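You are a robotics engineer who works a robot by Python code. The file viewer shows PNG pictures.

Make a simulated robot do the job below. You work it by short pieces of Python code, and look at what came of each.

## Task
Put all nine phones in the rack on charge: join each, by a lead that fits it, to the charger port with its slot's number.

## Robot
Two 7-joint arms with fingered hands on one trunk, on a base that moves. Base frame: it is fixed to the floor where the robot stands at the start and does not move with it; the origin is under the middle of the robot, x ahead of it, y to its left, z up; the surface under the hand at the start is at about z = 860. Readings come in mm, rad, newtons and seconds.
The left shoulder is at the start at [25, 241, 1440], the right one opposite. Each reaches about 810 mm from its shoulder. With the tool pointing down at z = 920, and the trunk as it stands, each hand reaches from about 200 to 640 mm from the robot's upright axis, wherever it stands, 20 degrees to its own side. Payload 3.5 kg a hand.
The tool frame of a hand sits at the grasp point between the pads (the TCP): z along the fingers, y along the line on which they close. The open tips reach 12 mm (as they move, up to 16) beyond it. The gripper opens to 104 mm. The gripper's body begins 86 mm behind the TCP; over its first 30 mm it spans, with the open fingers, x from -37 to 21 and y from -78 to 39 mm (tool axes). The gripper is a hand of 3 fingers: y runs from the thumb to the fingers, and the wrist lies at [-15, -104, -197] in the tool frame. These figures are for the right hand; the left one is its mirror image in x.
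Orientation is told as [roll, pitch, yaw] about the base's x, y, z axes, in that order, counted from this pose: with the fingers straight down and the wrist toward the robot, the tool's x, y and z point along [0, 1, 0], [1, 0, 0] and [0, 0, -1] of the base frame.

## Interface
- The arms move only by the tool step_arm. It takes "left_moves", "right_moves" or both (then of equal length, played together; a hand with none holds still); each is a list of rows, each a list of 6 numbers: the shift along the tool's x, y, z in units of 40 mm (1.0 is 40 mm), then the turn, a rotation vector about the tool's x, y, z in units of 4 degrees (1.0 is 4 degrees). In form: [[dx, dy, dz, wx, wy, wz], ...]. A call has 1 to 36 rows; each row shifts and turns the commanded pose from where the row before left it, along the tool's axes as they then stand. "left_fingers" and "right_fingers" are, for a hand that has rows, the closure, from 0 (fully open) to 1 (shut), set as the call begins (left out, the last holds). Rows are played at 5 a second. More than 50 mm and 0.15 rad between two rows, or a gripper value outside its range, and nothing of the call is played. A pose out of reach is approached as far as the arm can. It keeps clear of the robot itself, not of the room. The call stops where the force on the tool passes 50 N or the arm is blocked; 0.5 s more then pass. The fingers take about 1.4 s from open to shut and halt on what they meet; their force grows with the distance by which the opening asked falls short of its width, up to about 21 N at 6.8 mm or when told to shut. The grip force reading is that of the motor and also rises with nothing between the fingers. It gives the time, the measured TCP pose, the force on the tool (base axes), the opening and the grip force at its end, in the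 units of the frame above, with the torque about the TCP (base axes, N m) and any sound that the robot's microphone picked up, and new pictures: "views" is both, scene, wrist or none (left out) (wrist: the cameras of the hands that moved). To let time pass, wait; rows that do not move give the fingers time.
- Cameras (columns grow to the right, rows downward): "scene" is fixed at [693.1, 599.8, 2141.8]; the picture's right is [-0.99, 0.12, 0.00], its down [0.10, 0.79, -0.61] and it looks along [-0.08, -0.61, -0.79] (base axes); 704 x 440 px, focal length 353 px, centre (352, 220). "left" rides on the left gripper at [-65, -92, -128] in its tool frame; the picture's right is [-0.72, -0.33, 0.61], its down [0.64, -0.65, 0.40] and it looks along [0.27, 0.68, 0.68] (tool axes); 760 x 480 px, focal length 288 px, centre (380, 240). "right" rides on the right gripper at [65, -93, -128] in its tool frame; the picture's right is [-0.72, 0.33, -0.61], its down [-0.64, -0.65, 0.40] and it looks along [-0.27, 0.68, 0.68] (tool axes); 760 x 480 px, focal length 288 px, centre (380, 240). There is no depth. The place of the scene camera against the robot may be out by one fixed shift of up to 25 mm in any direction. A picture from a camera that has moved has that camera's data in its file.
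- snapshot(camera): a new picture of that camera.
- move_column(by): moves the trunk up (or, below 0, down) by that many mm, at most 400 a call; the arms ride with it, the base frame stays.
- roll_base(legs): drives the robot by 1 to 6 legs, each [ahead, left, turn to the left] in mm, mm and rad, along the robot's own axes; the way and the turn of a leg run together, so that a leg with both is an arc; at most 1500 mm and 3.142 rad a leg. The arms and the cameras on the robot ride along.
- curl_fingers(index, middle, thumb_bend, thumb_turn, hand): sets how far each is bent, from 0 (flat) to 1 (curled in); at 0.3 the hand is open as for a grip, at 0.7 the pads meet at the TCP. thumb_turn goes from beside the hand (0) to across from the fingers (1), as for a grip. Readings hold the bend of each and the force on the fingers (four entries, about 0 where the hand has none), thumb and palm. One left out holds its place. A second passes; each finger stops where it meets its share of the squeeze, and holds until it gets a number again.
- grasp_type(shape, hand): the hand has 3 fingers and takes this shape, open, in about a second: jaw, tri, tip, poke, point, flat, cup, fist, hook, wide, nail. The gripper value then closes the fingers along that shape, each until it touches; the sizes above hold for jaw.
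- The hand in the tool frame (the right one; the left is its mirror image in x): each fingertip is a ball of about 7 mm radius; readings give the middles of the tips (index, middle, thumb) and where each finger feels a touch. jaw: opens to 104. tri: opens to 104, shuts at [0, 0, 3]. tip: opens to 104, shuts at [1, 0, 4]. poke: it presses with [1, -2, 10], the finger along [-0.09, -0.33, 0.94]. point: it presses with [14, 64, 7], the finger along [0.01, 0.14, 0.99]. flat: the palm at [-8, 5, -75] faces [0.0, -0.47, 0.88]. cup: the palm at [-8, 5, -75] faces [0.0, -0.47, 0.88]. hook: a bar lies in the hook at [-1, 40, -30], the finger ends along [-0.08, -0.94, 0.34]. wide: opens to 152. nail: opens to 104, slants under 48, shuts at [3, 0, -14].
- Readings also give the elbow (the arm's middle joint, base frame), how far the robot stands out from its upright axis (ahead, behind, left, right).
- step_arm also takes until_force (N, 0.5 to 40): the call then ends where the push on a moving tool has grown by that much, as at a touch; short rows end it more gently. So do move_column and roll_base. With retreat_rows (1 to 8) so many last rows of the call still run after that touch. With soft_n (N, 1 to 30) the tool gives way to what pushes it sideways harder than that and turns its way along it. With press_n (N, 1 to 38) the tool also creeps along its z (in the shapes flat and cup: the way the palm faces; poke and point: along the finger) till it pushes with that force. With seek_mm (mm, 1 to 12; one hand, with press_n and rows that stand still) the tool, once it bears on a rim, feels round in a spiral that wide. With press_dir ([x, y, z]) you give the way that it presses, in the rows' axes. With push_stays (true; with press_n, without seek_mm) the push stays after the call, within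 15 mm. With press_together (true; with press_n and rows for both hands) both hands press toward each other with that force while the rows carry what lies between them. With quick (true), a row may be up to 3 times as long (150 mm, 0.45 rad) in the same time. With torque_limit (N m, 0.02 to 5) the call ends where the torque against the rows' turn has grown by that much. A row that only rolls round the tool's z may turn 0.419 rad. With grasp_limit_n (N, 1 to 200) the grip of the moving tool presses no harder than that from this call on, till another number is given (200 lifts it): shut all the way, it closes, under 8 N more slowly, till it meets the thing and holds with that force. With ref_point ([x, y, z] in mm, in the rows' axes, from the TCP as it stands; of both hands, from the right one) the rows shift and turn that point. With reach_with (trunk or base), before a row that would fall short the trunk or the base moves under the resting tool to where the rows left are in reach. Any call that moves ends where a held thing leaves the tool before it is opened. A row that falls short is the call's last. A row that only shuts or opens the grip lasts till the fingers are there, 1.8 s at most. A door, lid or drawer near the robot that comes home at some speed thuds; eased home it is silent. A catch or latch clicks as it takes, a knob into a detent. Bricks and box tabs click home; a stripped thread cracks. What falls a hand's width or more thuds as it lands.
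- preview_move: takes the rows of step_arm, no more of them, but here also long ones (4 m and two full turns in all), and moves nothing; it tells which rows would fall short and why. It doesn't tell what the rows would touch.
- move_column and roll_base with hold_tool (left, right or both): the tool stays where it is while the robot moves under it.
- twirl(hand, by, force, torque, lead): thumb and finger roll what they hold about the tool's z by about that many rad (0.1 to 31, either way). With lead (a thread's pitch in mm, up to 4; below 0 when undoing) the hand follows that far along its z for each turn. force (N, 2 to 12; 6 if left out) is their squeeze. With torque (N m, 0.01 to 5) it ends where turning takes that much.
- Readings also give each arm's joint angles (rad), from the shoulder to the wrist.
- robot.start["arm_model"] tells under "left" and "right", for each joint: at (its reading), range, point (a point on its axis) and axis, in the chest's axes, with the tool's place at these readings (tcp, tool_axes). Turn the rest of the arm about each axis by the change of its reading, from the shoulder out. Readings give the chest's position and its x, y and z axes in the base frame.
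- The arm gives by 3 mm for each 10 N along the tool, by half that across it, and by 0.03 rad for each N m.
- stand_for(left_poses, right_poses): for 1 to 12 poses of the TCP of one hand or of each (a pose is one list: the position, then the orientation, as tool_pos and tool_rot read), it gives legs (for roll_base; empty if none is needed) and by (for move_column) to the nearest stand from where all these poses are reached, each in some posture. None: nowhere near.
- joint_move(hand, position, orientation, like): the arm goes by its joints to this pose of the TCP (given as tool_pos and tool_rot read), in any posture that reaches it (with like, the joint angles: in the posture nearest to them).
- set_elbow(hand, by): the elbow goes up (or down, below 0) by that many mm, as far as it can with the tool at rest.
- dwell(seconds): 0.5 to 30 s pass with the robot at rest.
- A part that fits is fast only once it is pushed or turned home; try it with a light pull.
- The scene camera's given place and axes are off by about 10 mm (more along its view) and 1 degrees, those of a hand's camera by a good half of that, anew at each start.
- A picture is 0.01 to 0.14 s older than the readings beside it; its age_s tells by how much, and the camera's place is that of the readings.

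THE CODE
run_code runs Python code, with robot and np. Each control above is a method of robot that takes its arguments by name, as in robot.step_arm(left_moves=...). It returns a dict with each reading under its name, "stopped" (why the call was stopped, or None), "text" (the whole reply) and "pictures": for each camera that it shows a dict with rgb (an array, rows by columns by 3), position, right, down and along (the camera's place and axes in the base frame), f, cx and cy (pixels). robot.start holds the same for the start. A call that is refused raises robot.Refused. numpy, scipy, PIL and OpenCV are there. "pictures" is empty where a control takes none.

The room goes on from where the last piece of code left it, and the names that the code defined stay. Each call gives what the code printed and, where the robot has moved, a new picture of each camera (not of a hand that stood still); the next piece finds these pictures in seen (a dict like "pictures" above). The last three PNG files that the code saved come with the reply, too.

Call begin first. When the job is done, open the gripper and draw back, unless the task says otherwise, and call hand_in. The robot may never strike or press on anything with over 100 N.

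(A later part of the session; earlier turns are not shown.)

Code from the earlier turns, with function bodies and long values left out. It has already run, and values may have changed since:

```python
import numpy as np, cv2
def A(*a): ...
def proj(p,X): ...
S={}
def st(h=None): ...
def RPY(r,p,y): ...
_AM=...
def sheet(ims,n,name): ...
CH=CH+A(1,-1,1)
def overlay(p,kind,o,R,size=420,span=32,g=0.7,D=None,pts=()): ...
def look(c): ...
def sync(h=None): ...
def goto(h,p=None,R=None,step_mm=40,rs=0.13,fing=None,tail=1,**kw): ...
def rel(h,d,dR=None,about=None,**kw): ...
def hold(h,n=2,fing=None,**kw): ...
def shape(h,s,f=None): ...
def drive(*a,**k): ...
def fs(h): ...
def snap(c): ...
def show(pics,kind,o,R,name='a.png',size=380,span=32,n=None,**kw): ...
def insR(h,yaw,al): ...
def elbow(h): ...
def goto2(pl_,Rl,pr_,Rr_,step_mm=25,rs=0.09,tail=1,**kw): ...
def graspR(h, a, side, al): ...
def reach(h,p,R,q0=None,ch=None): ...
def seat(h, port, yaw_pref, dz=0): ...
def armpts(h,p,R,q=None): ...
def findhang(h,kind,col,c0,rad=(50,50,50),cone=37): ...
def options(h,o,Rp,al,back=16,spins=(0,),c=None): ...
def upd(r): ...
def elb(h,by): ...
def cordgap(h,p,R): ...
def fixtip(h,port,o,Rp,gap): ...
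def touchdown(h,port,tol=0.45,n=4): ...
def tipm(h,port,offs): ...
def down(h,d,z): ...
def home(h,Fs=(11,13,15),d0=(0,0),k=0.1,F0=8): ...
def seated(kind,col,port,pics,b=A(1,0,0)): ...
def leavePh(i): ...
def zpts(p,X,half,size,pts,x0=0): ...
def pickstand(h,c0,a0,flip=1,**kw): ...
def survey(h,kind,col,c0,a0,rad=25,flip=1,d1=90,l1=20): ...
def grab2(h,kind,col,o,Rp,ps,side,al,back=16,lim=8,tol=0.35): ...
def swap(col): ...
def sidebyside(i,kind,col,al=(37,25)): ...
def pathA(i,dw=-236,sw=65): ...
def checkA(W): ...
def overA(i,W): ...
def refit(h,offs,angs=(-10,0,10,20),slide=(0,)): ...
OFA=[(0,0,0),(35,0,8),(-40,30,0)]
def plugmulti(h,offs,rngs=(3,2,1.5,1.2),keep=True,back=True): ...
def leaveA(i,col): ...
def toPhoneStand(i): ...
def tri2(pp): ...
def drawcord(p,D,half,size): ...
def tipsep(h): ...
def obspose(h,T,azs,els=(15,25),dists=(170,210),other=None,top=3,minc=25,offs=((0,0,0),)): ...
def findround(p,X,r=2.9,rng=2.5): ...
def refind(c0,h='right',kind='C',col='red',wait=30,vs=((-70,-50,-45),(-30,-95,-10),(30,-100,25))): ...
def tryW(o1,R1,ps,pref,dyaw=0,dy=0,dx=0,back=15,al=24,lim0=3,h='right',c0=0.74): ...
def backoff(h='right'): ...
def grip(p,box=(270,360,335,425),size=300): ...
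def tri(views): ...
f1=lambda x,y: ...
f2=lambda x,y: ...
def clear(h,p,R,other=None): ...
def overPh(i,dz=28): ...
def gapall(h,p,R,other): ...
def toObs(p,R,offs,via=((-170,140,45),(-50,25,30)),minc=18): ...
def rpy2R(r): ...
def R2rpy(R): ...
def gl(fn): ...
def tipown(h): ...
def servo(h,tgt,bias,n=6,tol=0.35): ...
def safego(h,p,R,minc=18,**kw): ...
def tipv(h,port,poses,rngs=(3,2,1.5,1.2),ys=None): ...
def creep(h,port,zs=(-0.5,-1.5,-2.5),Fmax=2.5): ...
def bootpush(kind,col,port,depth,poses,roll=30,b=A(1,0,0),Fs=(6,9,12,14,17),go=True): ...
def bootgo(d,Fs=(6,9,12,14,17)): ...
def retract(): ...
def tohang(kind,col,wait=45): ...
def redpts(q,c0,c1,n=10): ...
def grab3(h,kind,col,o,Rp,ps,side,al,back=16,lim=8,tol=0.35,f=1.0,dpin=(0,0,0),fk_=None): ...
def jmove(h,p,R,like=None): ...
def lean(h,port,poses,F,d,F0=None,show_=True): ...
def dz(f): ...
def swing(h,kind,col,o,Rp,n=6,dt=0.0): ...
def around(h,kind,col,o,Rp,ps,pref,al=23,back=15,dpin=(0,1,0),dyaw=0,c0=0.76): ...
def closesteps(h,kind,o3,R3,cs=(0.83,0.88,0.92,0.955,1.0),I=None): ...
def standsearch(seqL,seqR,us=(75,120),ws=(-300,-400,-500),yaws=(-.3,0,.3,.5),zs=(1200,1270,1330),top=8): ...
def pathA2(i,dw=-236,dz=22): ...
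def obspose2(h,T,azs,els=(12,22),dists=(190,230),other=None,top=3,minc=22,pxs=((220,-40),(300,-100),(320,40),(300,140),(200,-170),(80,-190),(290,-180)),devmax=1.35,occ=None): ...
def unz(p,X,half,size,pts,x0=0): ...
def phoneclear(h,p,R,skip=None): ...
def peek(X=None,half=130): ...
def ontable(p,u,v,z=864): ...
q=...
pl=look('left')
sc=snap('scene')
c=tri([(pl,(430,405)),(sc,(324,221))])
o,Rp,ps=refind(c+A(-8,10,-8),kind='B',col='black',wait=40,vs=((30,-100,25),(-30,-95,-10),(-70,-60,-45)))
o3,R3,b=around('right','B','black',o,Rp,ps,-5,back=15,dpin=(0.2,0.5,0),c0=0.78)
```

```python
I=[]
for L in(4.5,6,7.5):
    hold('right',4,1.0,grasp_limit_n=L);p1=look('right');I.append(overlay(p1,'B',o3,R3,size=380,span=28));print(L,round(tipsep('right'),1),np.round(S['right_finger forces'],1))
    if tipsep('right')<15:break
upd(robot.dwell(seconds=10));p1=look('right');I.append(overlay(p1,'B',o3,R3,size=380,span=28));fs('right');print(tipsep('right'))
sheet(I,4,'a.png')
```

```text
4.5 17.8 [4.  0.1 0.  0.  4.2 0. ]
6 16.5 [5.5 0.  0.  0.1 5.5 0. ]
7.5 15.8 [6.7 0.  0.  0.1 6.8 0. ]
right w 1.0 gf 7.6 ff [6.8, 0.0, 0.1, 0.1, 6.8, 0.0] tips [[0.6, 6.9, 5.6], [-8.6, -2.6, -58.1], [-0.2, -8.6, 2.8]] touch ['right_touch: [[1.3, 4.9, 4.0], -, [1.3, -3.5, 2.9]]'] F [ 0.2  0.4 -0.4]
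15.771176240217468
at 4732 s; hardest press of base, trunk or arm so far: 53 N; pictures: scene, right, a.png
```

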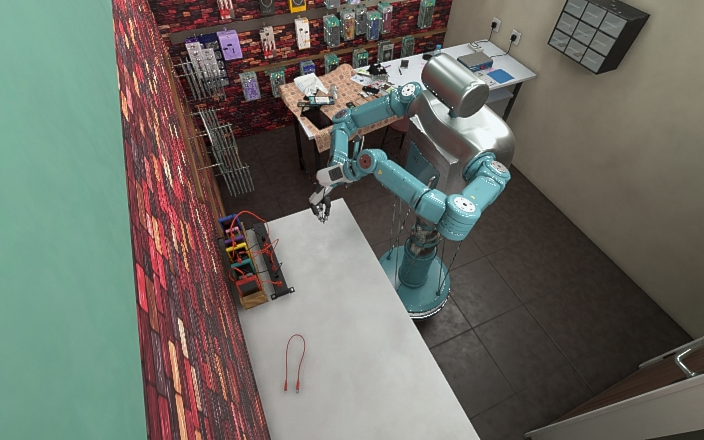

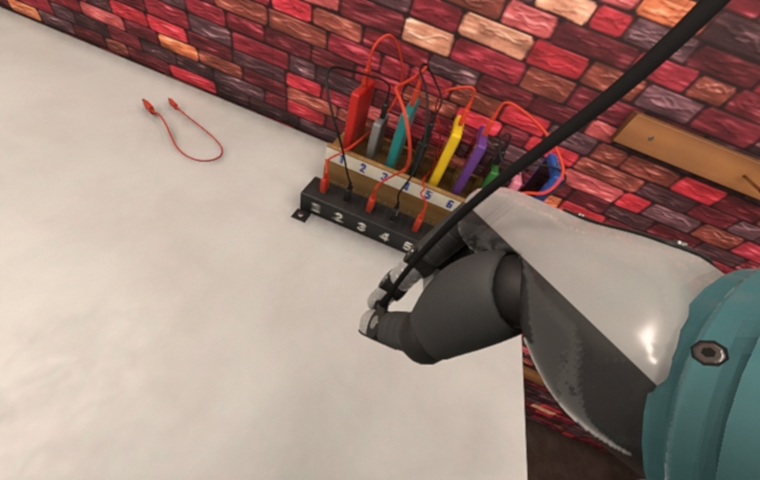

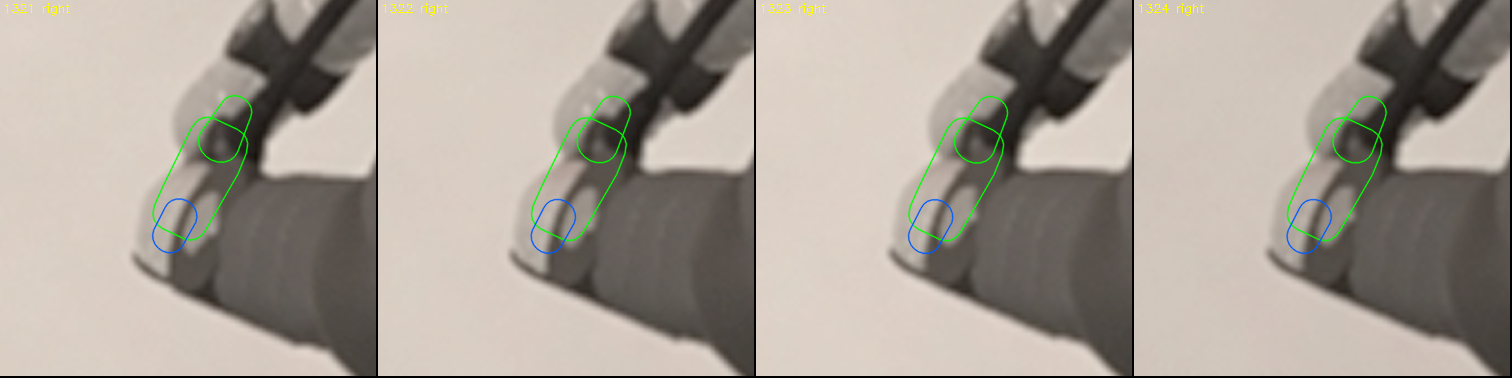

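```python
backoff('right');upd(robot.dwell(seconds=25))
o,Rp,ps=refind(o,kind='B',col='black',wait=40,vs=((30,-100,25),(-30,-95,-10),(-70,-60,-45)))
o3,R3,b=around('right','B','black',o,Rp,ps,-5,back=15,dpin=(0.6,0.3,0),c0=0.78)
closesteps('right','B',o3,R3,cs=(1.0,),I=[overlay(b,'B',o3,R3,size=380,span=28)])
```

```text
hanging [ 575.06 -439.32 1020.38] a [ 0.01  0.07 -1.  ] yaw -107 {'n': 276, 'med': 0.17, 'good': 244, 'sh': [[0.0, 0.4], [-0.2, -0.8], [0.3, 0.4]], 'alt': [244, 242], 'coarse': 0.88}
grasp yaw -17
[ 575.27 -439.12 1020.2 ] [ 0.01  0.07 -1.  ] {'n': 347, 'med': 0.18, 'good': 281, 'sh': [[-0.2, 0.5], [-0.1, -0.8], [0.7, 0.5], [-0.1, -0.1], [-0.3, -0.2]]}
grasp yaw -16
off [0.01 0.44 0.01] moved [ 0.2 -0.1  0. ] {'n': 42, 'med': 0.06, 'good': 42}
1.0 sep 20.1 [3.3 0.  0.1 0.  3.3 0. ] [[1.0, 10.3, 4.0], [-0.3, -9.7, 3.3]]
at 4826 s; hardest press of base, trunk or arm so far: 53 N; pictures: scene, right, a.png
```

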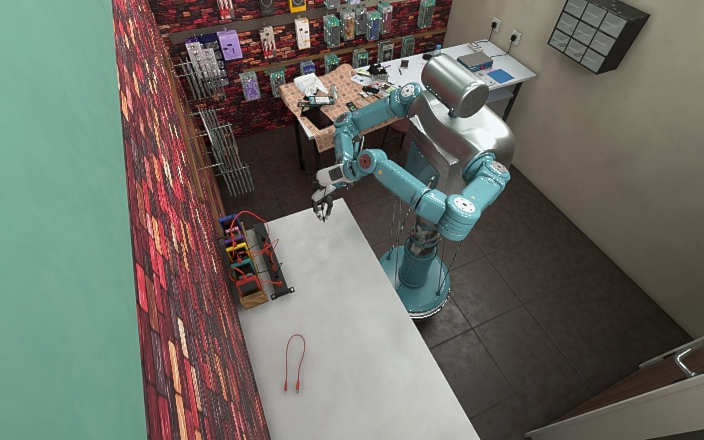

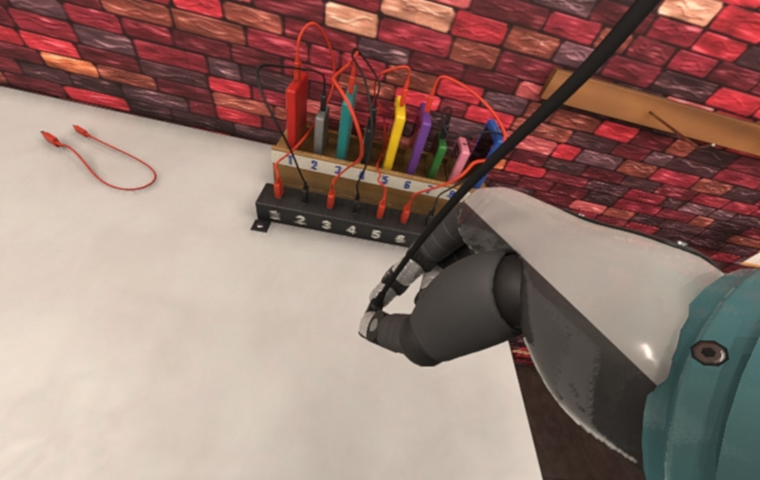

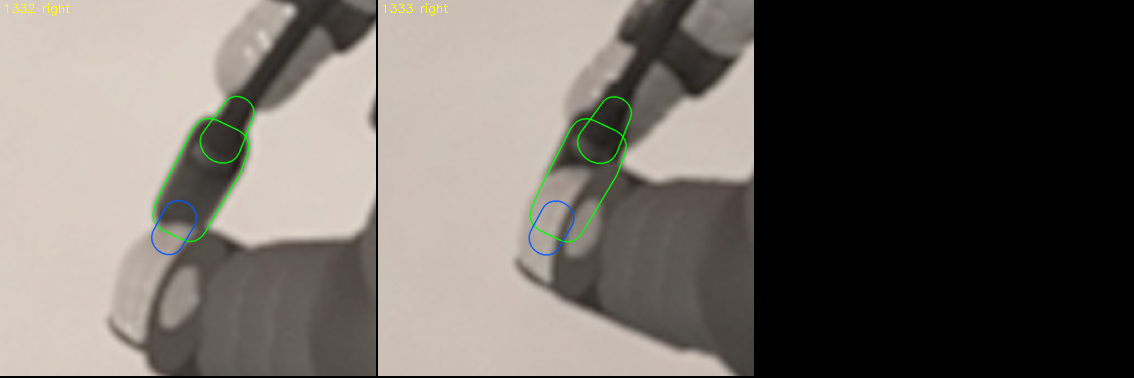

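```python
for L in(4.5,6,7.5):
    hold('right',4,1.0,grasp_limit_n=L);print(L,round(tipsep('right'),1))
sync()
for pl_,Rl,pr_,Rr_ in(((570,-330,1260),RPY(-40,0,0),(590,-480,1085),RPY(15,-5,0)),((560,-285,1140),RPY(-45,0,0),(590,-440,1280),RPY(0,-10,0))):
    print(round(clear('right',A(*pr_),Rr_,armpts('left',A(*pl_),Rl))),reach('left',A(*pl_),Rl)['e'],reach('right',A(*pr_),Rr_)['e'])
    goto2(pl_,Rl,pr_,Rr_,step_mm=12,rs=0.06,tail=2)
fs('right');fs('left');print(tipsep('right'));st()
```

```text
4.5 19.3
6 19.3
7.5 19.3
96 0.0 0.0
115 0.0 0.0
right w 3.6 gf 7.1 ff [7.6, 0.0, 0.1, 0.1, 7.5, 0.1] tips [[0.9, 9.6, 3.7], [-9.1, -2.6, -57.9], [-0.8, -9.4, 3.1]] touch ['right_touch: [[1.1, 5.5, 3.9], -, [0.0, -4.1, 2.8]]'] F [ 0.9  0.3 -0.7]
left w 2.6 gf 9.8 ff [9.2, 0.0, 0.1, 0.1, 8.7, 0.0] tips [[-5.1, 6.9, -14.0], [8.3, -2.3, -57.8], [-4.2, -11.2, -15.1]] touch ['left_touch: [[-5.1, 2.8, -13.1], -, [-4.2, -4.8, -14.1]]'] F [ 0.5 -0.6 -0.3]
19.085334683992315
left p [ 558.87 -286.51 1138.4 ] rpy [-45.1   0.2   0.5] F [ 0.5 -0.6 -0.3] w 2.6 gf 9.8 q [-1.11  2.25  0.85  2.04  0.64 -0.28  2.17]
right p [ 589.44 -439.55 1279.3 ] rpy [  0.2 -10.    0.3] F [ 0.9  0.3 -0.7] w 3.6 gf 7.1 q [ 1.64  0.31 -1.16  1.76  0.84 -1.77  1.21]
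base [  65.09 -398.24   -0.  ] chest [  85.05 -398.79 1326.5 ] t 4834.7 stopped None
at 4835 s; hardest press of base, trunk or arm so far: 53 N; pictures: scene, right, left
```

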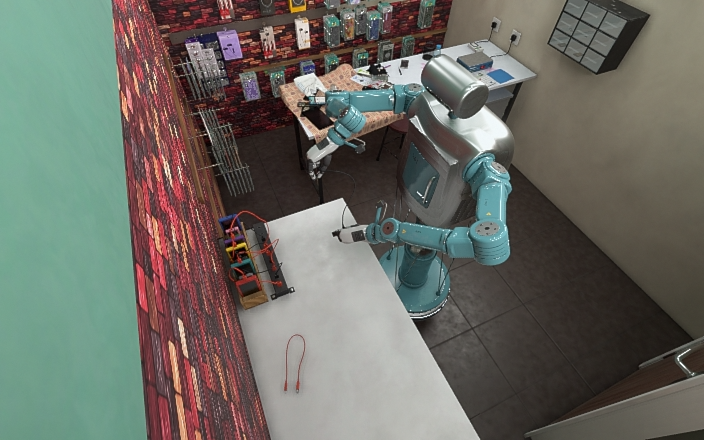

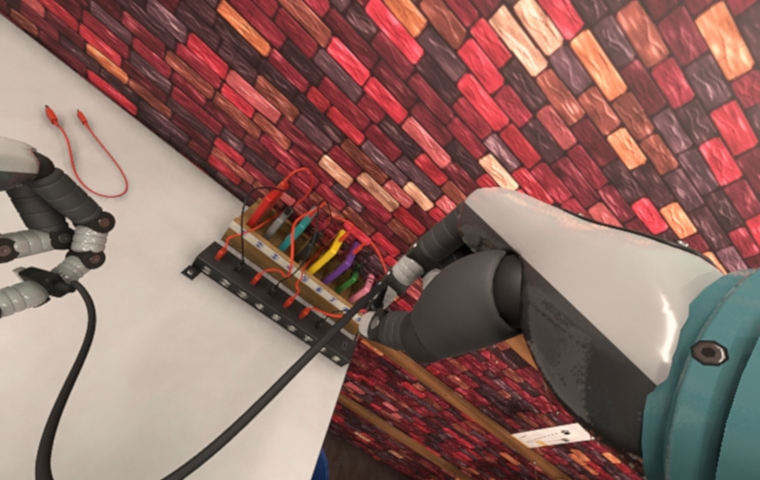

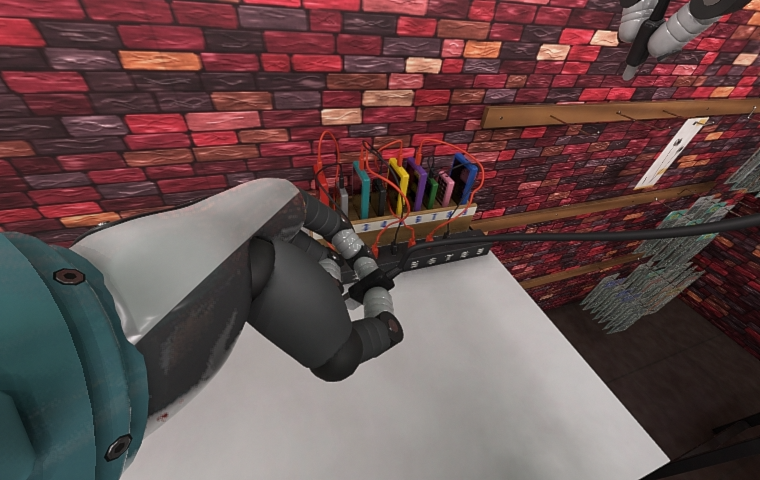

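```python
hold('left',4,0.55);sync('left');goto('left',(560,-190,1140),step_mm=12);fs('right')
goto('right',(600,-520,1240),RPY(0,-10,0),step_mm=6,rs=0.05);fs('right')
goto('left',(520,-100,1150),RPY(-30,-5,-5),step_mm=20);shape('left','tip',0.72)
jmove('left',(520,-100,1150),RPY(-25,-5,-10),like=[1.0,1.1,-1.2,2.1,1.0,-0.8,1.2]);st();print(elbow('left'));fs('right')
```

```text
right w 3.6 gf 8.1 ff [7.6, 0.0, 0.1, 0.1, 7.6, 0.0] tips [[0.9, 9.6, 3.7], [-9.1, -2.6, -57.9], [-0.8, -9.4, 3.1]] touch ['right_touch: [[0.8, 5.4, 3.4], -, [-0.3, -4.5, 3.5]]'] F [0.8 0.2 0.3]
right w 3.6 gf 7.6 ff [7.6, 0.0, 0.0, 0.0, 7.6, 0.0] tips [[0.9, 9.6, 3.7], [-9.1, -2.6, -57.9], [-0.8, -9.4, 3.1]] touch ['right_touch: [[1.1, 5.1, 4.5], -, [-0.6, -4.1, 3.1]]'] F [0.2 0.2 0. ]
like [ 1.08  1.44 -1.04  2.01  1.61 -0.76  0.46] 0.0
left p [ 519.5   -99.61 1148.6 ] rpy [-24.9  -5.2  -9.9] F [-0.8  0.2  0. ] w 30.0 gf 0.1 q [ 0.93  1.43 -0.89  2.01  1.58 -0.77  0.47]
right p [ 602.57 -520.02 1239.  ] rpy [  0.2 -10.    0.3] F [-0.1  0.  -0.5] w 3.6 gf 7.7 q [ 1.51  0.57 -1.16  1.9   0.81 -1.64  1.14]
base [  65.09 -398.24   -0.  ] chest [  85.43 -398.91 1334.4 ] t 4850.3 stopped None
[ 166.88  134.69 1306.6 ]
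right w 3.6 gf 7.7 ff [7.5, 0.0, 0.0, 0.1, 7.6, 0.1] tips [[0.9, 9.6, 3.7], [-9.1, -2.6, -57.9], [0.1, -9.6, 2.9]] touch ['right_touch: [[1.2, 5.6, 4.5], -, [-0.2, -3.8, 2.1]]'] F [-0.1  0.  -0.5]
at 4850 s; hardest press of base, trunk or arm so far: 53 N; pictures: scene, right, left
```

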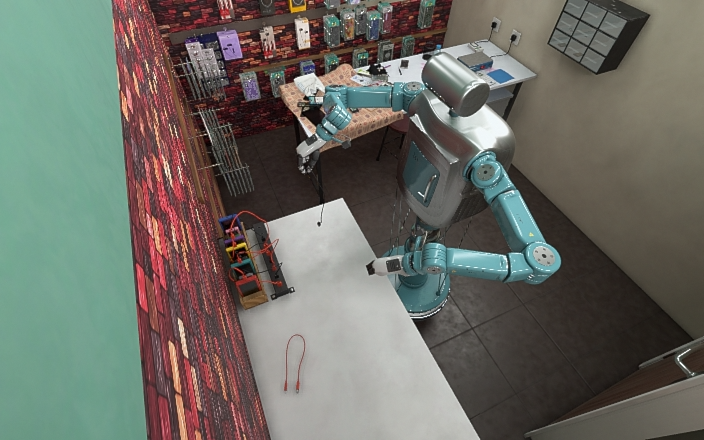

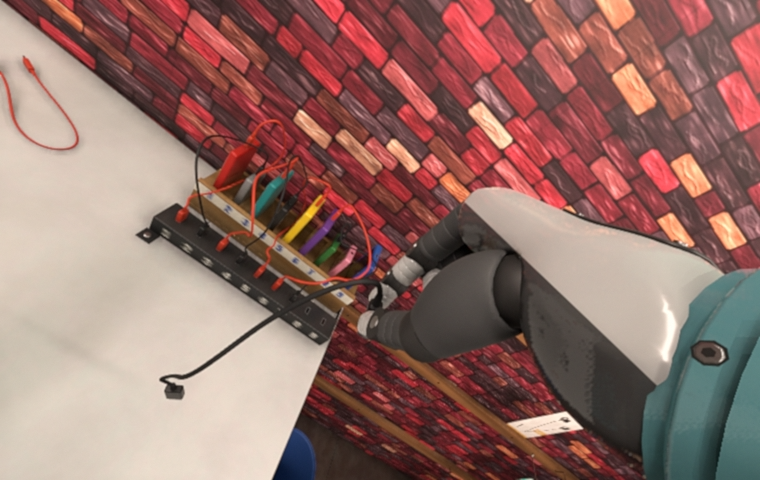

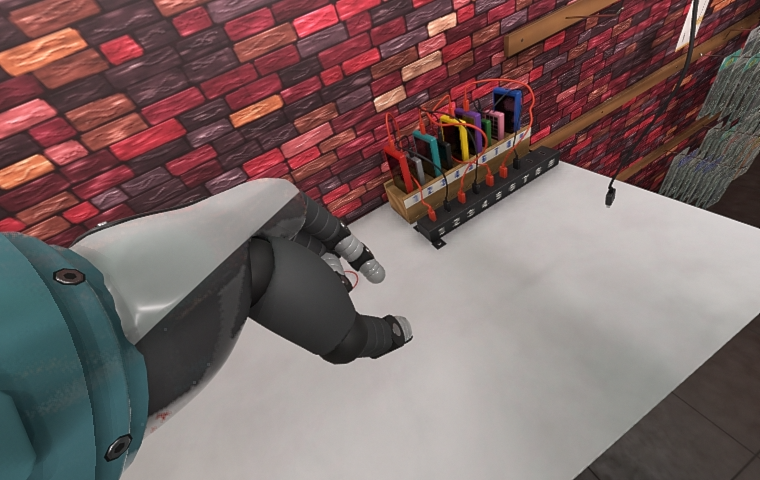

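```python
goto('left',(600,-320,1020),RPY(-28,-3,-10),step_mm=25)
drive(90,-400,-0.2,hold_tool='both')
upd(robot.dwell(seconds=30));upd(robot.dwell(seconds=15));fs('right')
pl=look('left');pr=look('right');print(proj(pl,A(590,-480,960)),proj(pr,A(590,-480,960)))
o,Rp,ps=findhang('left','A','black',(590,-475,965),cone=50,rad=(60,60,60))
options('left',o,Rp,45);show(ps,'A',o,Rp,size=420,span=45);st()
```

```text
right w 4.6 gf 7.8 ff [8.0, 0.0, 0.0, 0.1, 8.0, 0.1] tips [[0.9, 9.6, 3.7], [-9.1, -2.6, -57.9], [-0.7, -9.2, 3.0]] touch ['right_touch: [[1.1, 5.1, 3.4], -, [-0.1, -4.6, 3.0]]'] F [-0.5  0.6 -0.8]
[559.94 246.93] [183.61 398.54]
hanging [ 588.53 -476.36  960.1 ] a [ 0.06 -0.34 -0.94] b [ 0.33 -0.88  0.34] c [-0.94 -0.33  0.06] {'n': 182, 'med': 0.09, 'good': 168, 'sh': [[0.8, 0.3], [-0.7, 0.4]], 'alt': [168, 71, 66, 51], 'coarse': 0.91}
spin 0 k 2 s 1 across W rpy [-49. -20. -69.] cord dir [ 0.71  0.34 -0.62] e 6.3 mg 0.16 el [ 438. -229. 1186.] wr [ 679. -283. 1055.]
spin 0 k 1 s 1 across T rpy [-65.   4.  19.] cord dir [ 0.91 -0.06 -0.42] e 0.0 mg 0.37 el [ 189. -192. 1026.] wr [ 432. -329. 1051.]
left p [ 660.26 -386.57  955.3 ] rpy [-24.8   0.1 -39.8] F [0.1 0.4 0.5] w 30.0 gf 0.2 q [ 1.04  0.57 -1.24  1.19  1.58 -0.74 -0.02]
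right p [ 601.85 -516.78 1239.1 ] rpy [ 0.1 -9.7  0.5] F [-1.  -0.1 -0.7] w 4.6 gf 7.7 q [ 1.55  0.34 -1.2   1.79  0.82 -1.59  1.09]
base [  92.53 -403.49   -0.19] chest [ 110.87 -403.15 1328.7 ] t 4905.2 stopped None
at 4905 s; hardest press of base, trunk or arm so far: 53 N; pictures: scene, left, a.png
```

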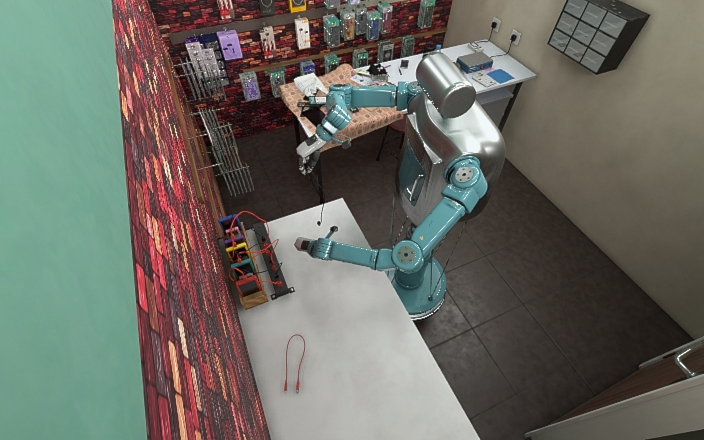

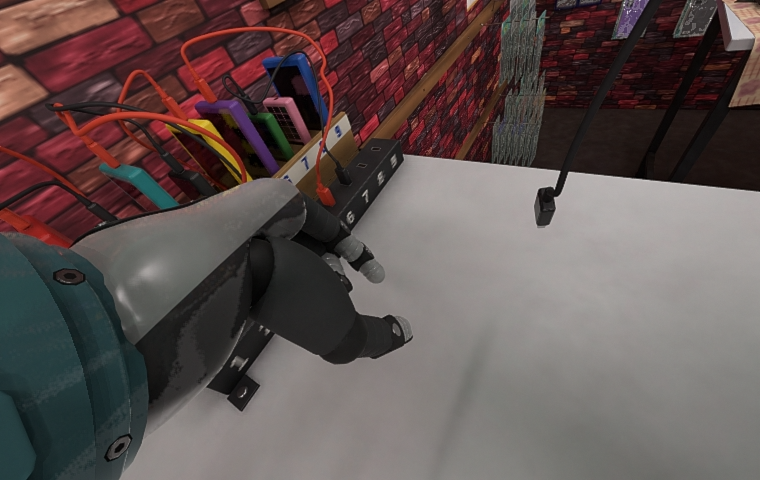

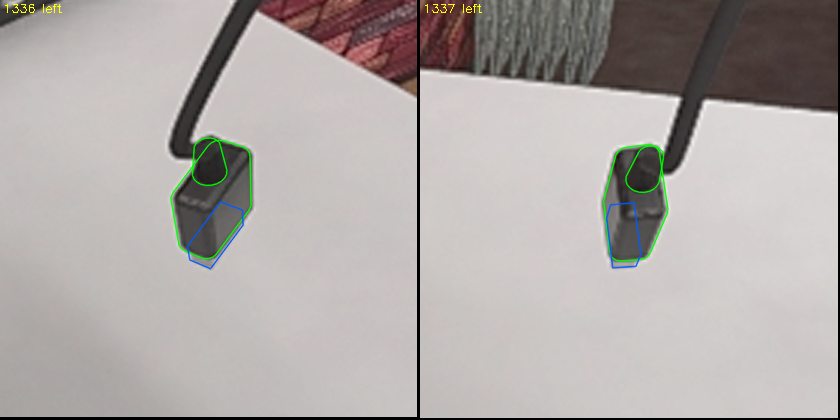

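```python
R=graspR('left',Rp[:,0],Rp[:,1],44);G=o-16*Rp[:,0];print(round(clear('left',G,R)),round(clear('left',G-Rp[:,1]*75+A(0,0,15),R)))
goto('left',(600,-365,985),RPY(-40,0,-10),step_mm=15,rs=0.08,tail=0)
goto('left',G-Rp[:,1]*75+A(0,0,15),R,step_mm=15,rs=0.08);st();print(elbow('left'))
if S['left_joint angles'][5]<-0.2 and elbow('left')[2]>1000:
    upd(robot.dwell(seconds=15))
    ok=grab3('left','A','black',o,Rp,ps,Rp[:,1],44,lim=10,tol=0.6,f=1.0);print(ok,tipsep('left'),tipsep('right'))
```

```text
102 91
left p [ 562.25 -404.76  964.6 ] rpy [-64.3   3.7  19.4] F [-0.   0.2  0.2] w 30.0 gf 0.2 q [ 0.02  0.43 -0.55  1.93 -0.15 -0.55  1.88]
right p [ 602.02 -516.94 1239.1 ] rpy [ 0.1 -9.7  0.5] F [-0.2 -1.5 -0.4] w 4.4 gf 6.9 q [ 1.55  0.34 -1.2   1.79  0.82 -1.59  1.09]
base [  92.53 -403.49   -0.19] chest [ 111.06 -403.21 1328.4 ] t 4909.6 stopped None
[ 211.75  -66.12 1046.4 ]
views {'n': 371, 'med': 0.11, 'good': 355, 'sh': [[0.3, -0.0], [-0.7, 0.3], [0.0, 0.4], [0.2, 0.5]]}
off [-5.84  0.3   6.23] moved [-0.  -0.3 -0.1] {'n': 59, 'med': 0.1, 'good': 58}
off [-0.96  0.25 -0.57] moved [-0.1 -0.5 -0.1] {'n': 44, 'med': 0.07, 'good': 43}
left w 4.2 gf 3.1 ff [3.5, 0.0, 0.1, 0.0, 3.5, 0.0] tips [[-1.2, 8.0, 4.1], [9.1, -4.4, -52.0], [0.8, -10.1, 3.0]] touch ['left_touch: [[-0.7, 2.7, 3.8], -, [-1.0, -5.6, 2.7]]'] F [ 0.  -0.2  0.2]
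left w 1.3 gf 9.9 ff [9.8, 0.1, 0.1, 0.0, 9.9, 0.1] tips [[-1.2, 8.0, 4.1], [9.1, -1.5, -59.2], [0.4, -10.2, 3.0]] touch ['left_touch: [[-0.4, 4.4, 3.6], -, [-0.2, -3.6, 3.9]]'] F [ 0.5 -0.4  0.2]
True 18.303278394866858 19.71851921418036
at 4933 s; hardest press of base, trunk or arm so far: 53 N; pictures: scene, left, a.png
```

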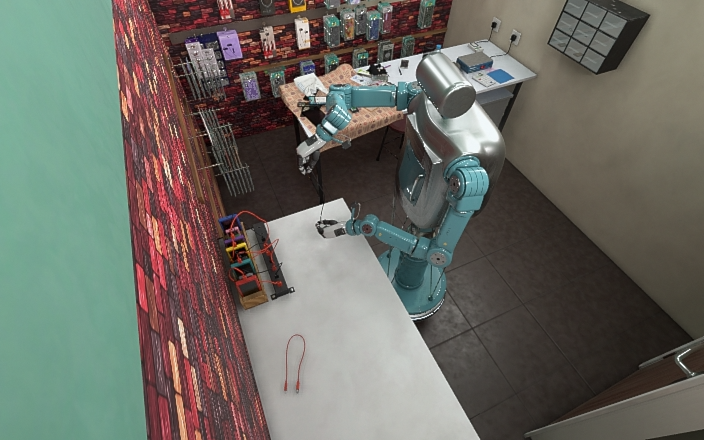

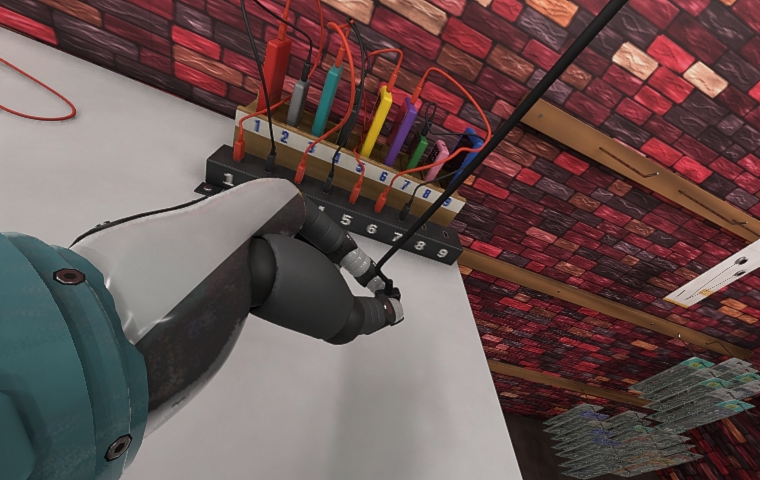

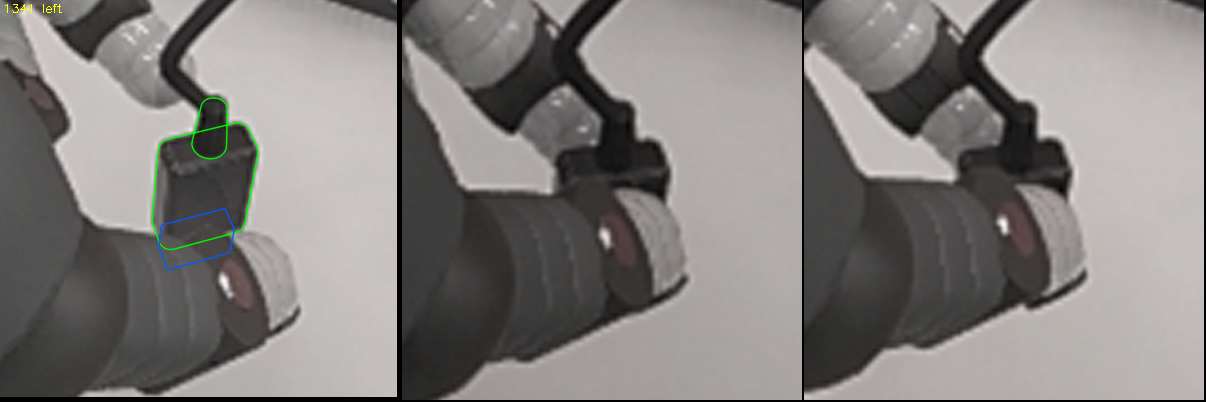

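```python
i=7
hold('left',2,1.0,grasp_limit_n=11)
goto2((595,-480,995),insR('left',0,46),(620,-580,1215),RPY(8,-8,2),step_mm=12,rs=0.07,tail=0)
if elbow('left')[2]<1150:elb('left',float(1180-elbow('left')[2]))
M=sidebyside(i,'B','black',al=(44,23));print(tipsep('left'),tipsep('right'));st()
```

```text
elbow left [ 414.  -62. 1178.] [ 1.    0.62 -1.48  1.79  0.2  -0.72  2.11]
[ 389. -102. 1177.] [ 423. -957. 1140.]
left o [ 8.57 -1.13 16.65] al 43.4 tilt_y -2.9 b [-0.73 -0.06  0.68] pinch in plug [-15.38  -2.03   1.29] {'n': 337, 'med': 0.15, 'good': 298, 'sh': [[0.1, -0.1], [0.0, -0.3], [0.2, 0.4], [-0.3, -0.1]]}
right o [-4.89  0.26 17.41] al 25.5 tilt_y 0.4 b [-0.01  1.   -0.01] pinch in plug [-14.44  -1.64   0.94] {'n': 252, 'med': 0.22, 'good': 190, 'sh': [[0.2, 0.0], [-0.2, 0.1], [0.2, 0.1], [0.4, 0.1]]}
left w 1.2 gf 10.9 ff [10.8, 0.1, 0.0, 0.0, 10.8, 0.0] tips [[-3.2, 7.9, 5.0], [9.1, -1.5, -59.2], [-2.9, -9.8, 2.5]] touch ['left_touch: [[-2.9, 3.0, 3.9], -, [-3.0, -5.2, 3.8]]'] F [-0.4 -0.5  0.9]
right w 4.5 gf 7.2 ff [7.3, 0.0, 0.2, 0.0, 7.3, 0.1] tips [[1.2, 9.2, 4.5], [-9.1, -2.6, -57.9], [-1.2, -10.0, 3.2]] touch ['right_touch: [[1.2, 4.0, 3.6], -, [-0.9, -4.6, 2.7]]'] F [ 0.2 -0.8 -0.8]
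17.878199014442146 19.393039988614472
left p [ 660.33 -489.47 1053.4 ] rpy [-40.1   0.1   0.2] F [-0.4 -0.5  0.9] w 1.2 gf 10.9 q [ 1.65  0.82 -1.6   1.93  1.03 -0.71  1.59]
right p [ 661.58 -631.28  984.3 ] rpy [25.  -0.2 -0.1] F [ 0.2 -0.8 -0.8] w 4.5 gf 7.2 q [ 1.16  0.66 -1.11  1.9   0.78 -1.17  1.3 ]
base [ 121.65 -557.88    0.01] chest [ 161.46 -557.91 1221.3 ] t 4956.3 stopped None
at 4956 s; hardest press of base, trunk or arm so far: 53 N; pictures: scene, right, left, a.png
```

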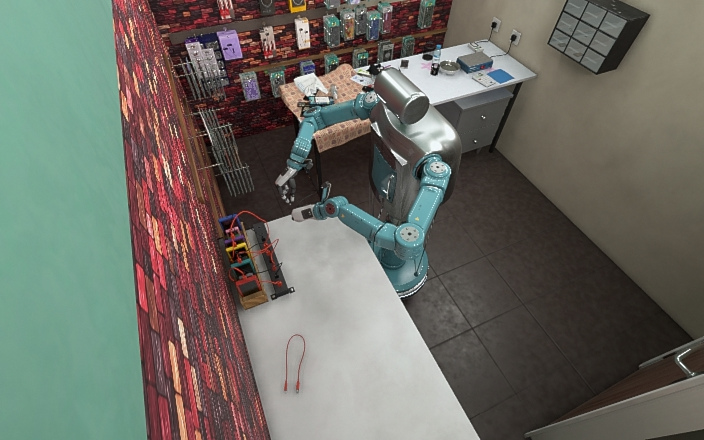

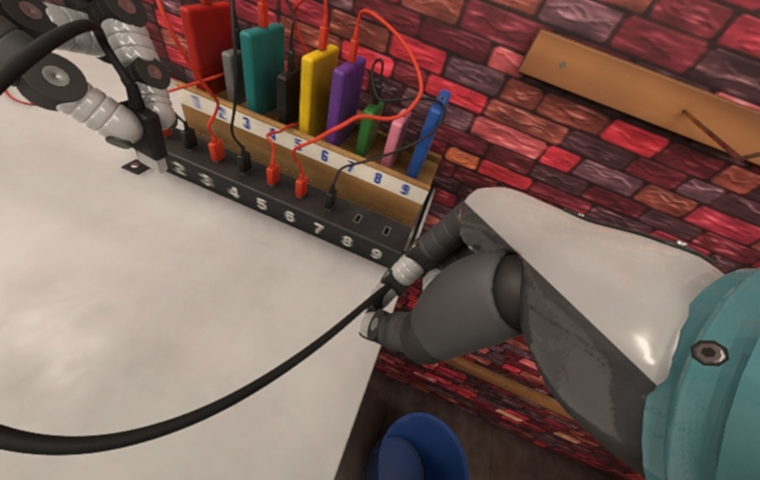

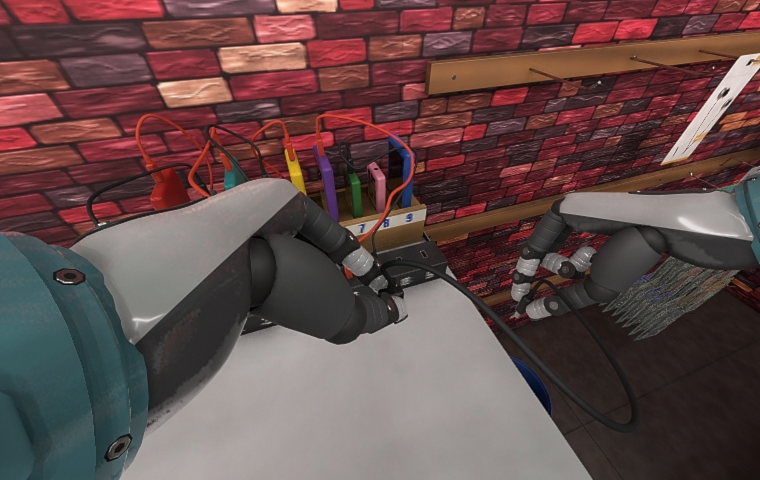

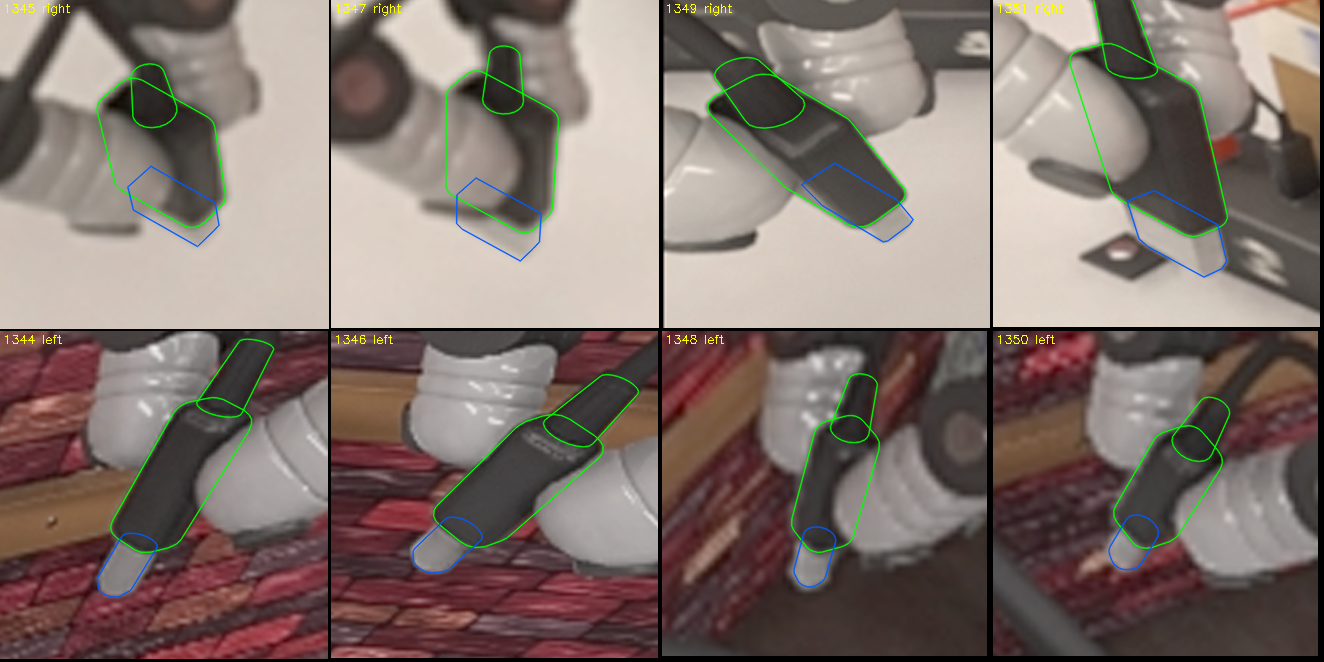

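```python
goto2((635,-530,1010),insR('left',0,44),(650,-700,1040),insR('right',0,25),step_mm=12,rs=0.07)
drive(141,CH[i][1]-215,-0.05,hold_tool='both');st();print(elbow('left'),elbow('right'))
W=pathA2(i,dw=-228);checkA(W)
for dz_ in(22,10,0):
    p,R=seat('left',CH[i],90,dz_);print(dz_,cordgap('left',p,R),np.degrees(R2rpy(R)).round())
```

```text
left p [ 635.57 -527.95 1008.7 ] rpy [-43.8   0.   -0.1] F [-0.7 -0.8 -0.2] w 2.6 gf 10.7 q [ 1.6   1.45 -1.74  1.98  1.75 -0.4   0.65]
right p [ 648.54 -700.42 1040.9 ] rpy [24.8  0.1 -0.1] F [ 0.  -0.3 -0.1] w 4.5 gf 7.9 q [ 1.36  0.14 -1.22  1.72  0.69 -1.4   1.51]
base [ 131.31 -780.97   -0.05] chest [ 180.54 -785.12 1221.5 ] t 4964.4 stopped None
[ 291.   -250.68 1208.2 ] [  475.52 -1056.99  1127.9 ]
L 0.0 0.31 [ 379. -298. 1165.] {2: 237, 3: 155, 1: 289, 4: 171, 5: 185, 6: 90, 7: 146} R 0.0 0.47 [  426. -1173.  1103.] clear 135 dist 199
L 0.0 0.3 [ 445. -385. 1110.] {2: 234, 3: 156, 1: 279, 4: 162, 5: 150, 6: 67, 7: 98} R 0.0 0.59 [  394. -1180.  1059.] clear 108 dist 219
L 0.0 0.07 [ 479. -475. 1093.] {2: 219, 3: 150, 1: 254, 4: 140, 5: 116, 6: 50, 7: 56} R 0.0 0.81 [  389. -1144.  1025.] clear 69 dist 226
L 0.0 0.23 [ 486. -486. 1103.] {2: 187, 3: 118, 1: 219, 4: 105, 5: 78, 6: 7, 7: 7} R 0.0 0.78 [  400. -1124.  1025.] clear 67 dist 238
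22 {2: 187, 3: 118, 1: 219, 4: 105, 5: 78, 6: 7, 7: 7} [-43.  -3.  94.]
10 {2: 186, 3: 120, 1: 219, 4: 108, 5: 75, 6: 13, 7: 7} [-43.  -3.  94.]
0 {2: 185, 3: 123, 1: 219, 4: 109, 5: 73, 6: 19, 7: 11} [-43.  -3.  94.]
at 4964 s; hardest press of base, trunk or arm so far: 53 N; pictures: scene, right, left
```

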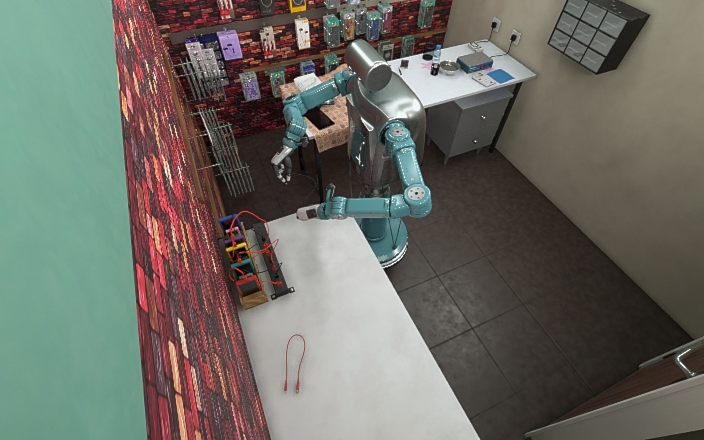

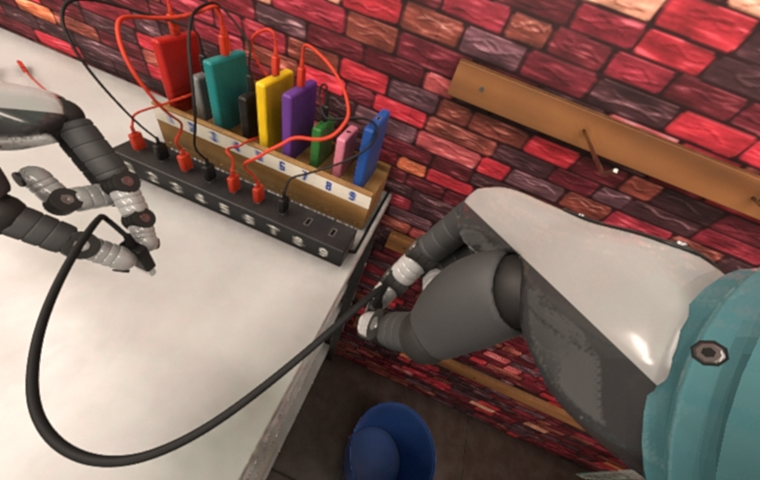

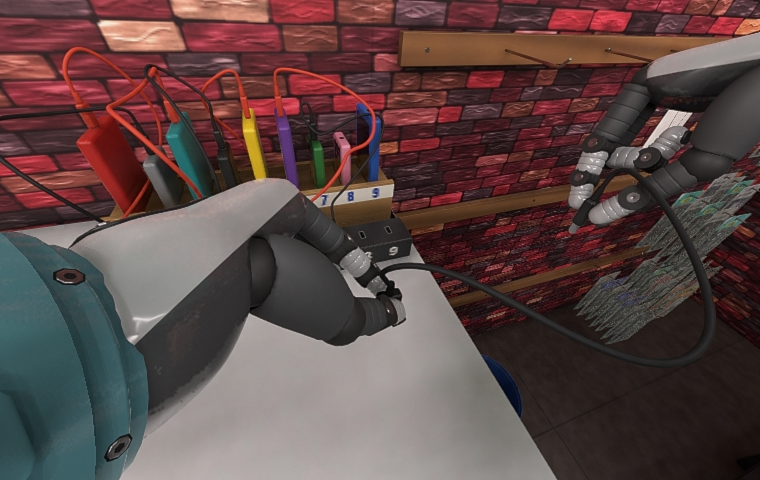

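```python
elb('right',50.)
o,Rp=overA(i,W);print(tipsep('left'),tipsep('right'))
rel('left',(0,0,-6),step_mm=3,tail=2)
o,Rp,V=refit('left',OFA,angs=(-10,0,10,20));print('tip',o+8.5*Rp[:,0]-CH[i],Rp[:,0],Rp[:,1])
show(V,'A',o,Rp,size=380,span=32,pts=[CH[i]])
```

```text
elbow right [  487. -1067.  1175.] [ 1.53  0.18 -1.41  1.72  0.81 -1.28  1.65]
[ 0.01 -0.63 20.88] {'n': 63, 'med': 0.17, 'good': 48, 'dpin': [0.8, 1.1, 1.1], 'da': [-1.6, 9.0, 1.3], 'nloc': (17, 270)} [ 489. -486. 1111.] [  423. -1130.  1060.]
left w 1.6 gf 10.9 ff [11.6, 0.0, 0.0, 0.1, 11.5, 0.0] tips [[-1.9, 7.6, 4.0], [9.1, -1.5, -59.2], [0.4, -9.7, 2.6]] touch ['left_touch: [[-1.2, 3.2, 4.2], -, [0.9, -4.5, 3.5]]'] F [ 0.1 -0.1 -0.8]
right w 2.0 gf 8.1 ff [7.3, 0.0, 0.0, 0.0, 7.3, 0.0] tips [[1.5, 9.2, 4.3], [-9.1, -2.6, -57.9], [-0.7, -10.1, 3.0]] touch ['right_touch: [[0.7, 5.5, 3.8], -, [-0.1, -3.7, 3.6]]'] F [ 0.4 -0.5  0.1]
17.508283753697846 19.468435992652307
left al 44.8 tilt_y -1.3 pinch in plug [-17.22  -0.43   0.53] {'n': 209, 'med': 0.19, 'good': 162} [(162, 0), (143, 10), (143, 20), (92, -10)]
tip [-1.66 -0.39  5.84] [-0.03  0.03 -1.  ] [ 1.    0.06 -0.02]
at 4980 s; hardest press of base, trunk or arm so far: 53 N; pictures: scene, right, left, a.png
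```

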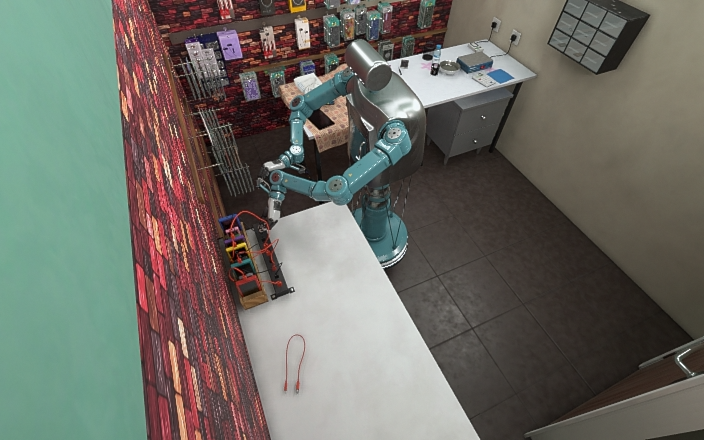

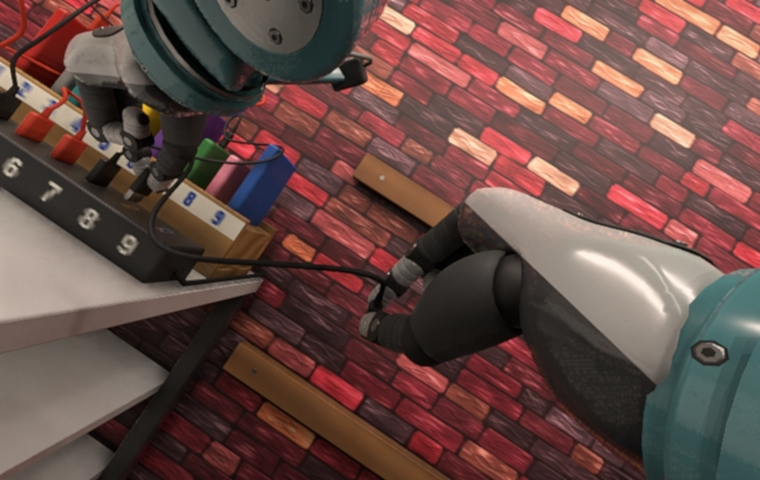

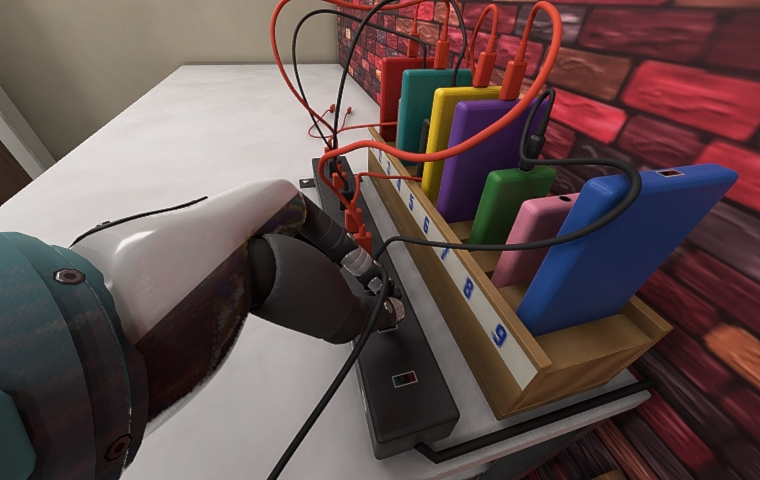

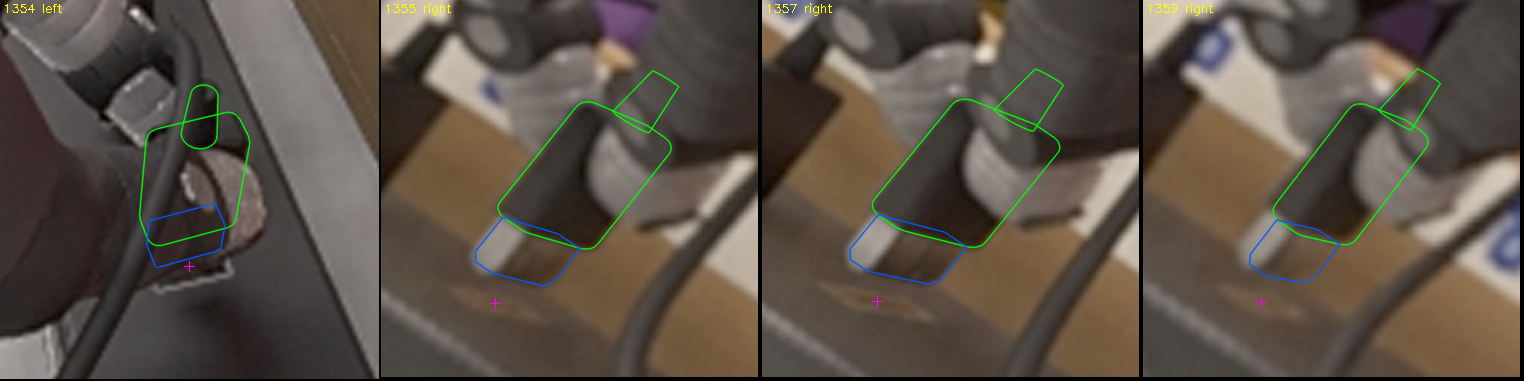

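```python
fixtip('left',CH[i],o,Rp,4)
e,o,Rp,V=tipm('left',CH[i],OFA)
fixtip('left',CH[i],o,Rp,2.5)
e,o,Rp,V=tipm('left',CH[i],OFA)
show(V,'A',o,Rp,size=420,span=28,pts=[CH[i]]);fs('left');fs('right')
```

```text
vt scatter [[-0.1, 0.1, -0.1], [0.1, -0.1, -0.0], [-0.0, -0.0, 0.1]] own nloc 24 vt-pos [-0.3 -0.8 -0. ]
tip [-0.15  1.21  4.14] axis [-0.03  0.03] b [ 1.   -0.05] good 159 / 189 dpin [-0.8, 1.5, 1.7] F [ 0.2 -0.9  0.1]
  vt scatter [[-0.1, -0.0, -0.0], [0.2, 0.1, 0.0], [-0.1, -0.1, 0.0]] own nloc 21 vt-pos [-0.4 -1.7 -1.3]
tip [0.77 1.45 1.92] axis [-0.01 -0.01] b [ 1.   -0.01] good 156 / 182 dpin [-0.9, 1.1, 1.2] F [-0.1  0.3  0.9]
left w 1.4 gf 10.8 ff [10.7, 0.0, 0.0, 0.0, 10.7, 0.0] tips [[-2.0, 7.8, 4.1], [9.1, -1.5, -59.2], [-0.1, -10.8, 3.1]] touch ['left_touch: [[-1.3, 3.5, 4.6], -, [-0.2, -3.3, 3.2]]'] F [-0.1  0.3  0.9]
right w 1.6 gf 7.8 ff [7.3, 0.0, 0.1, 0.1, 7.2, 0.0] tips [[0.5, 7.9, 4.3], [-9.1, -2.6, -57.9], [-0.8, -9.7, 3.8]] touch ['right_touch: [[0.5, 3.1, 4.7], -, [0.1, -4.5, 3.7]]'] F [-0.2 -0.8  0.8]
at 4993 s; hardest press of base, trunk or arm so far: 53 N; pictures: scene, left, a.png
```

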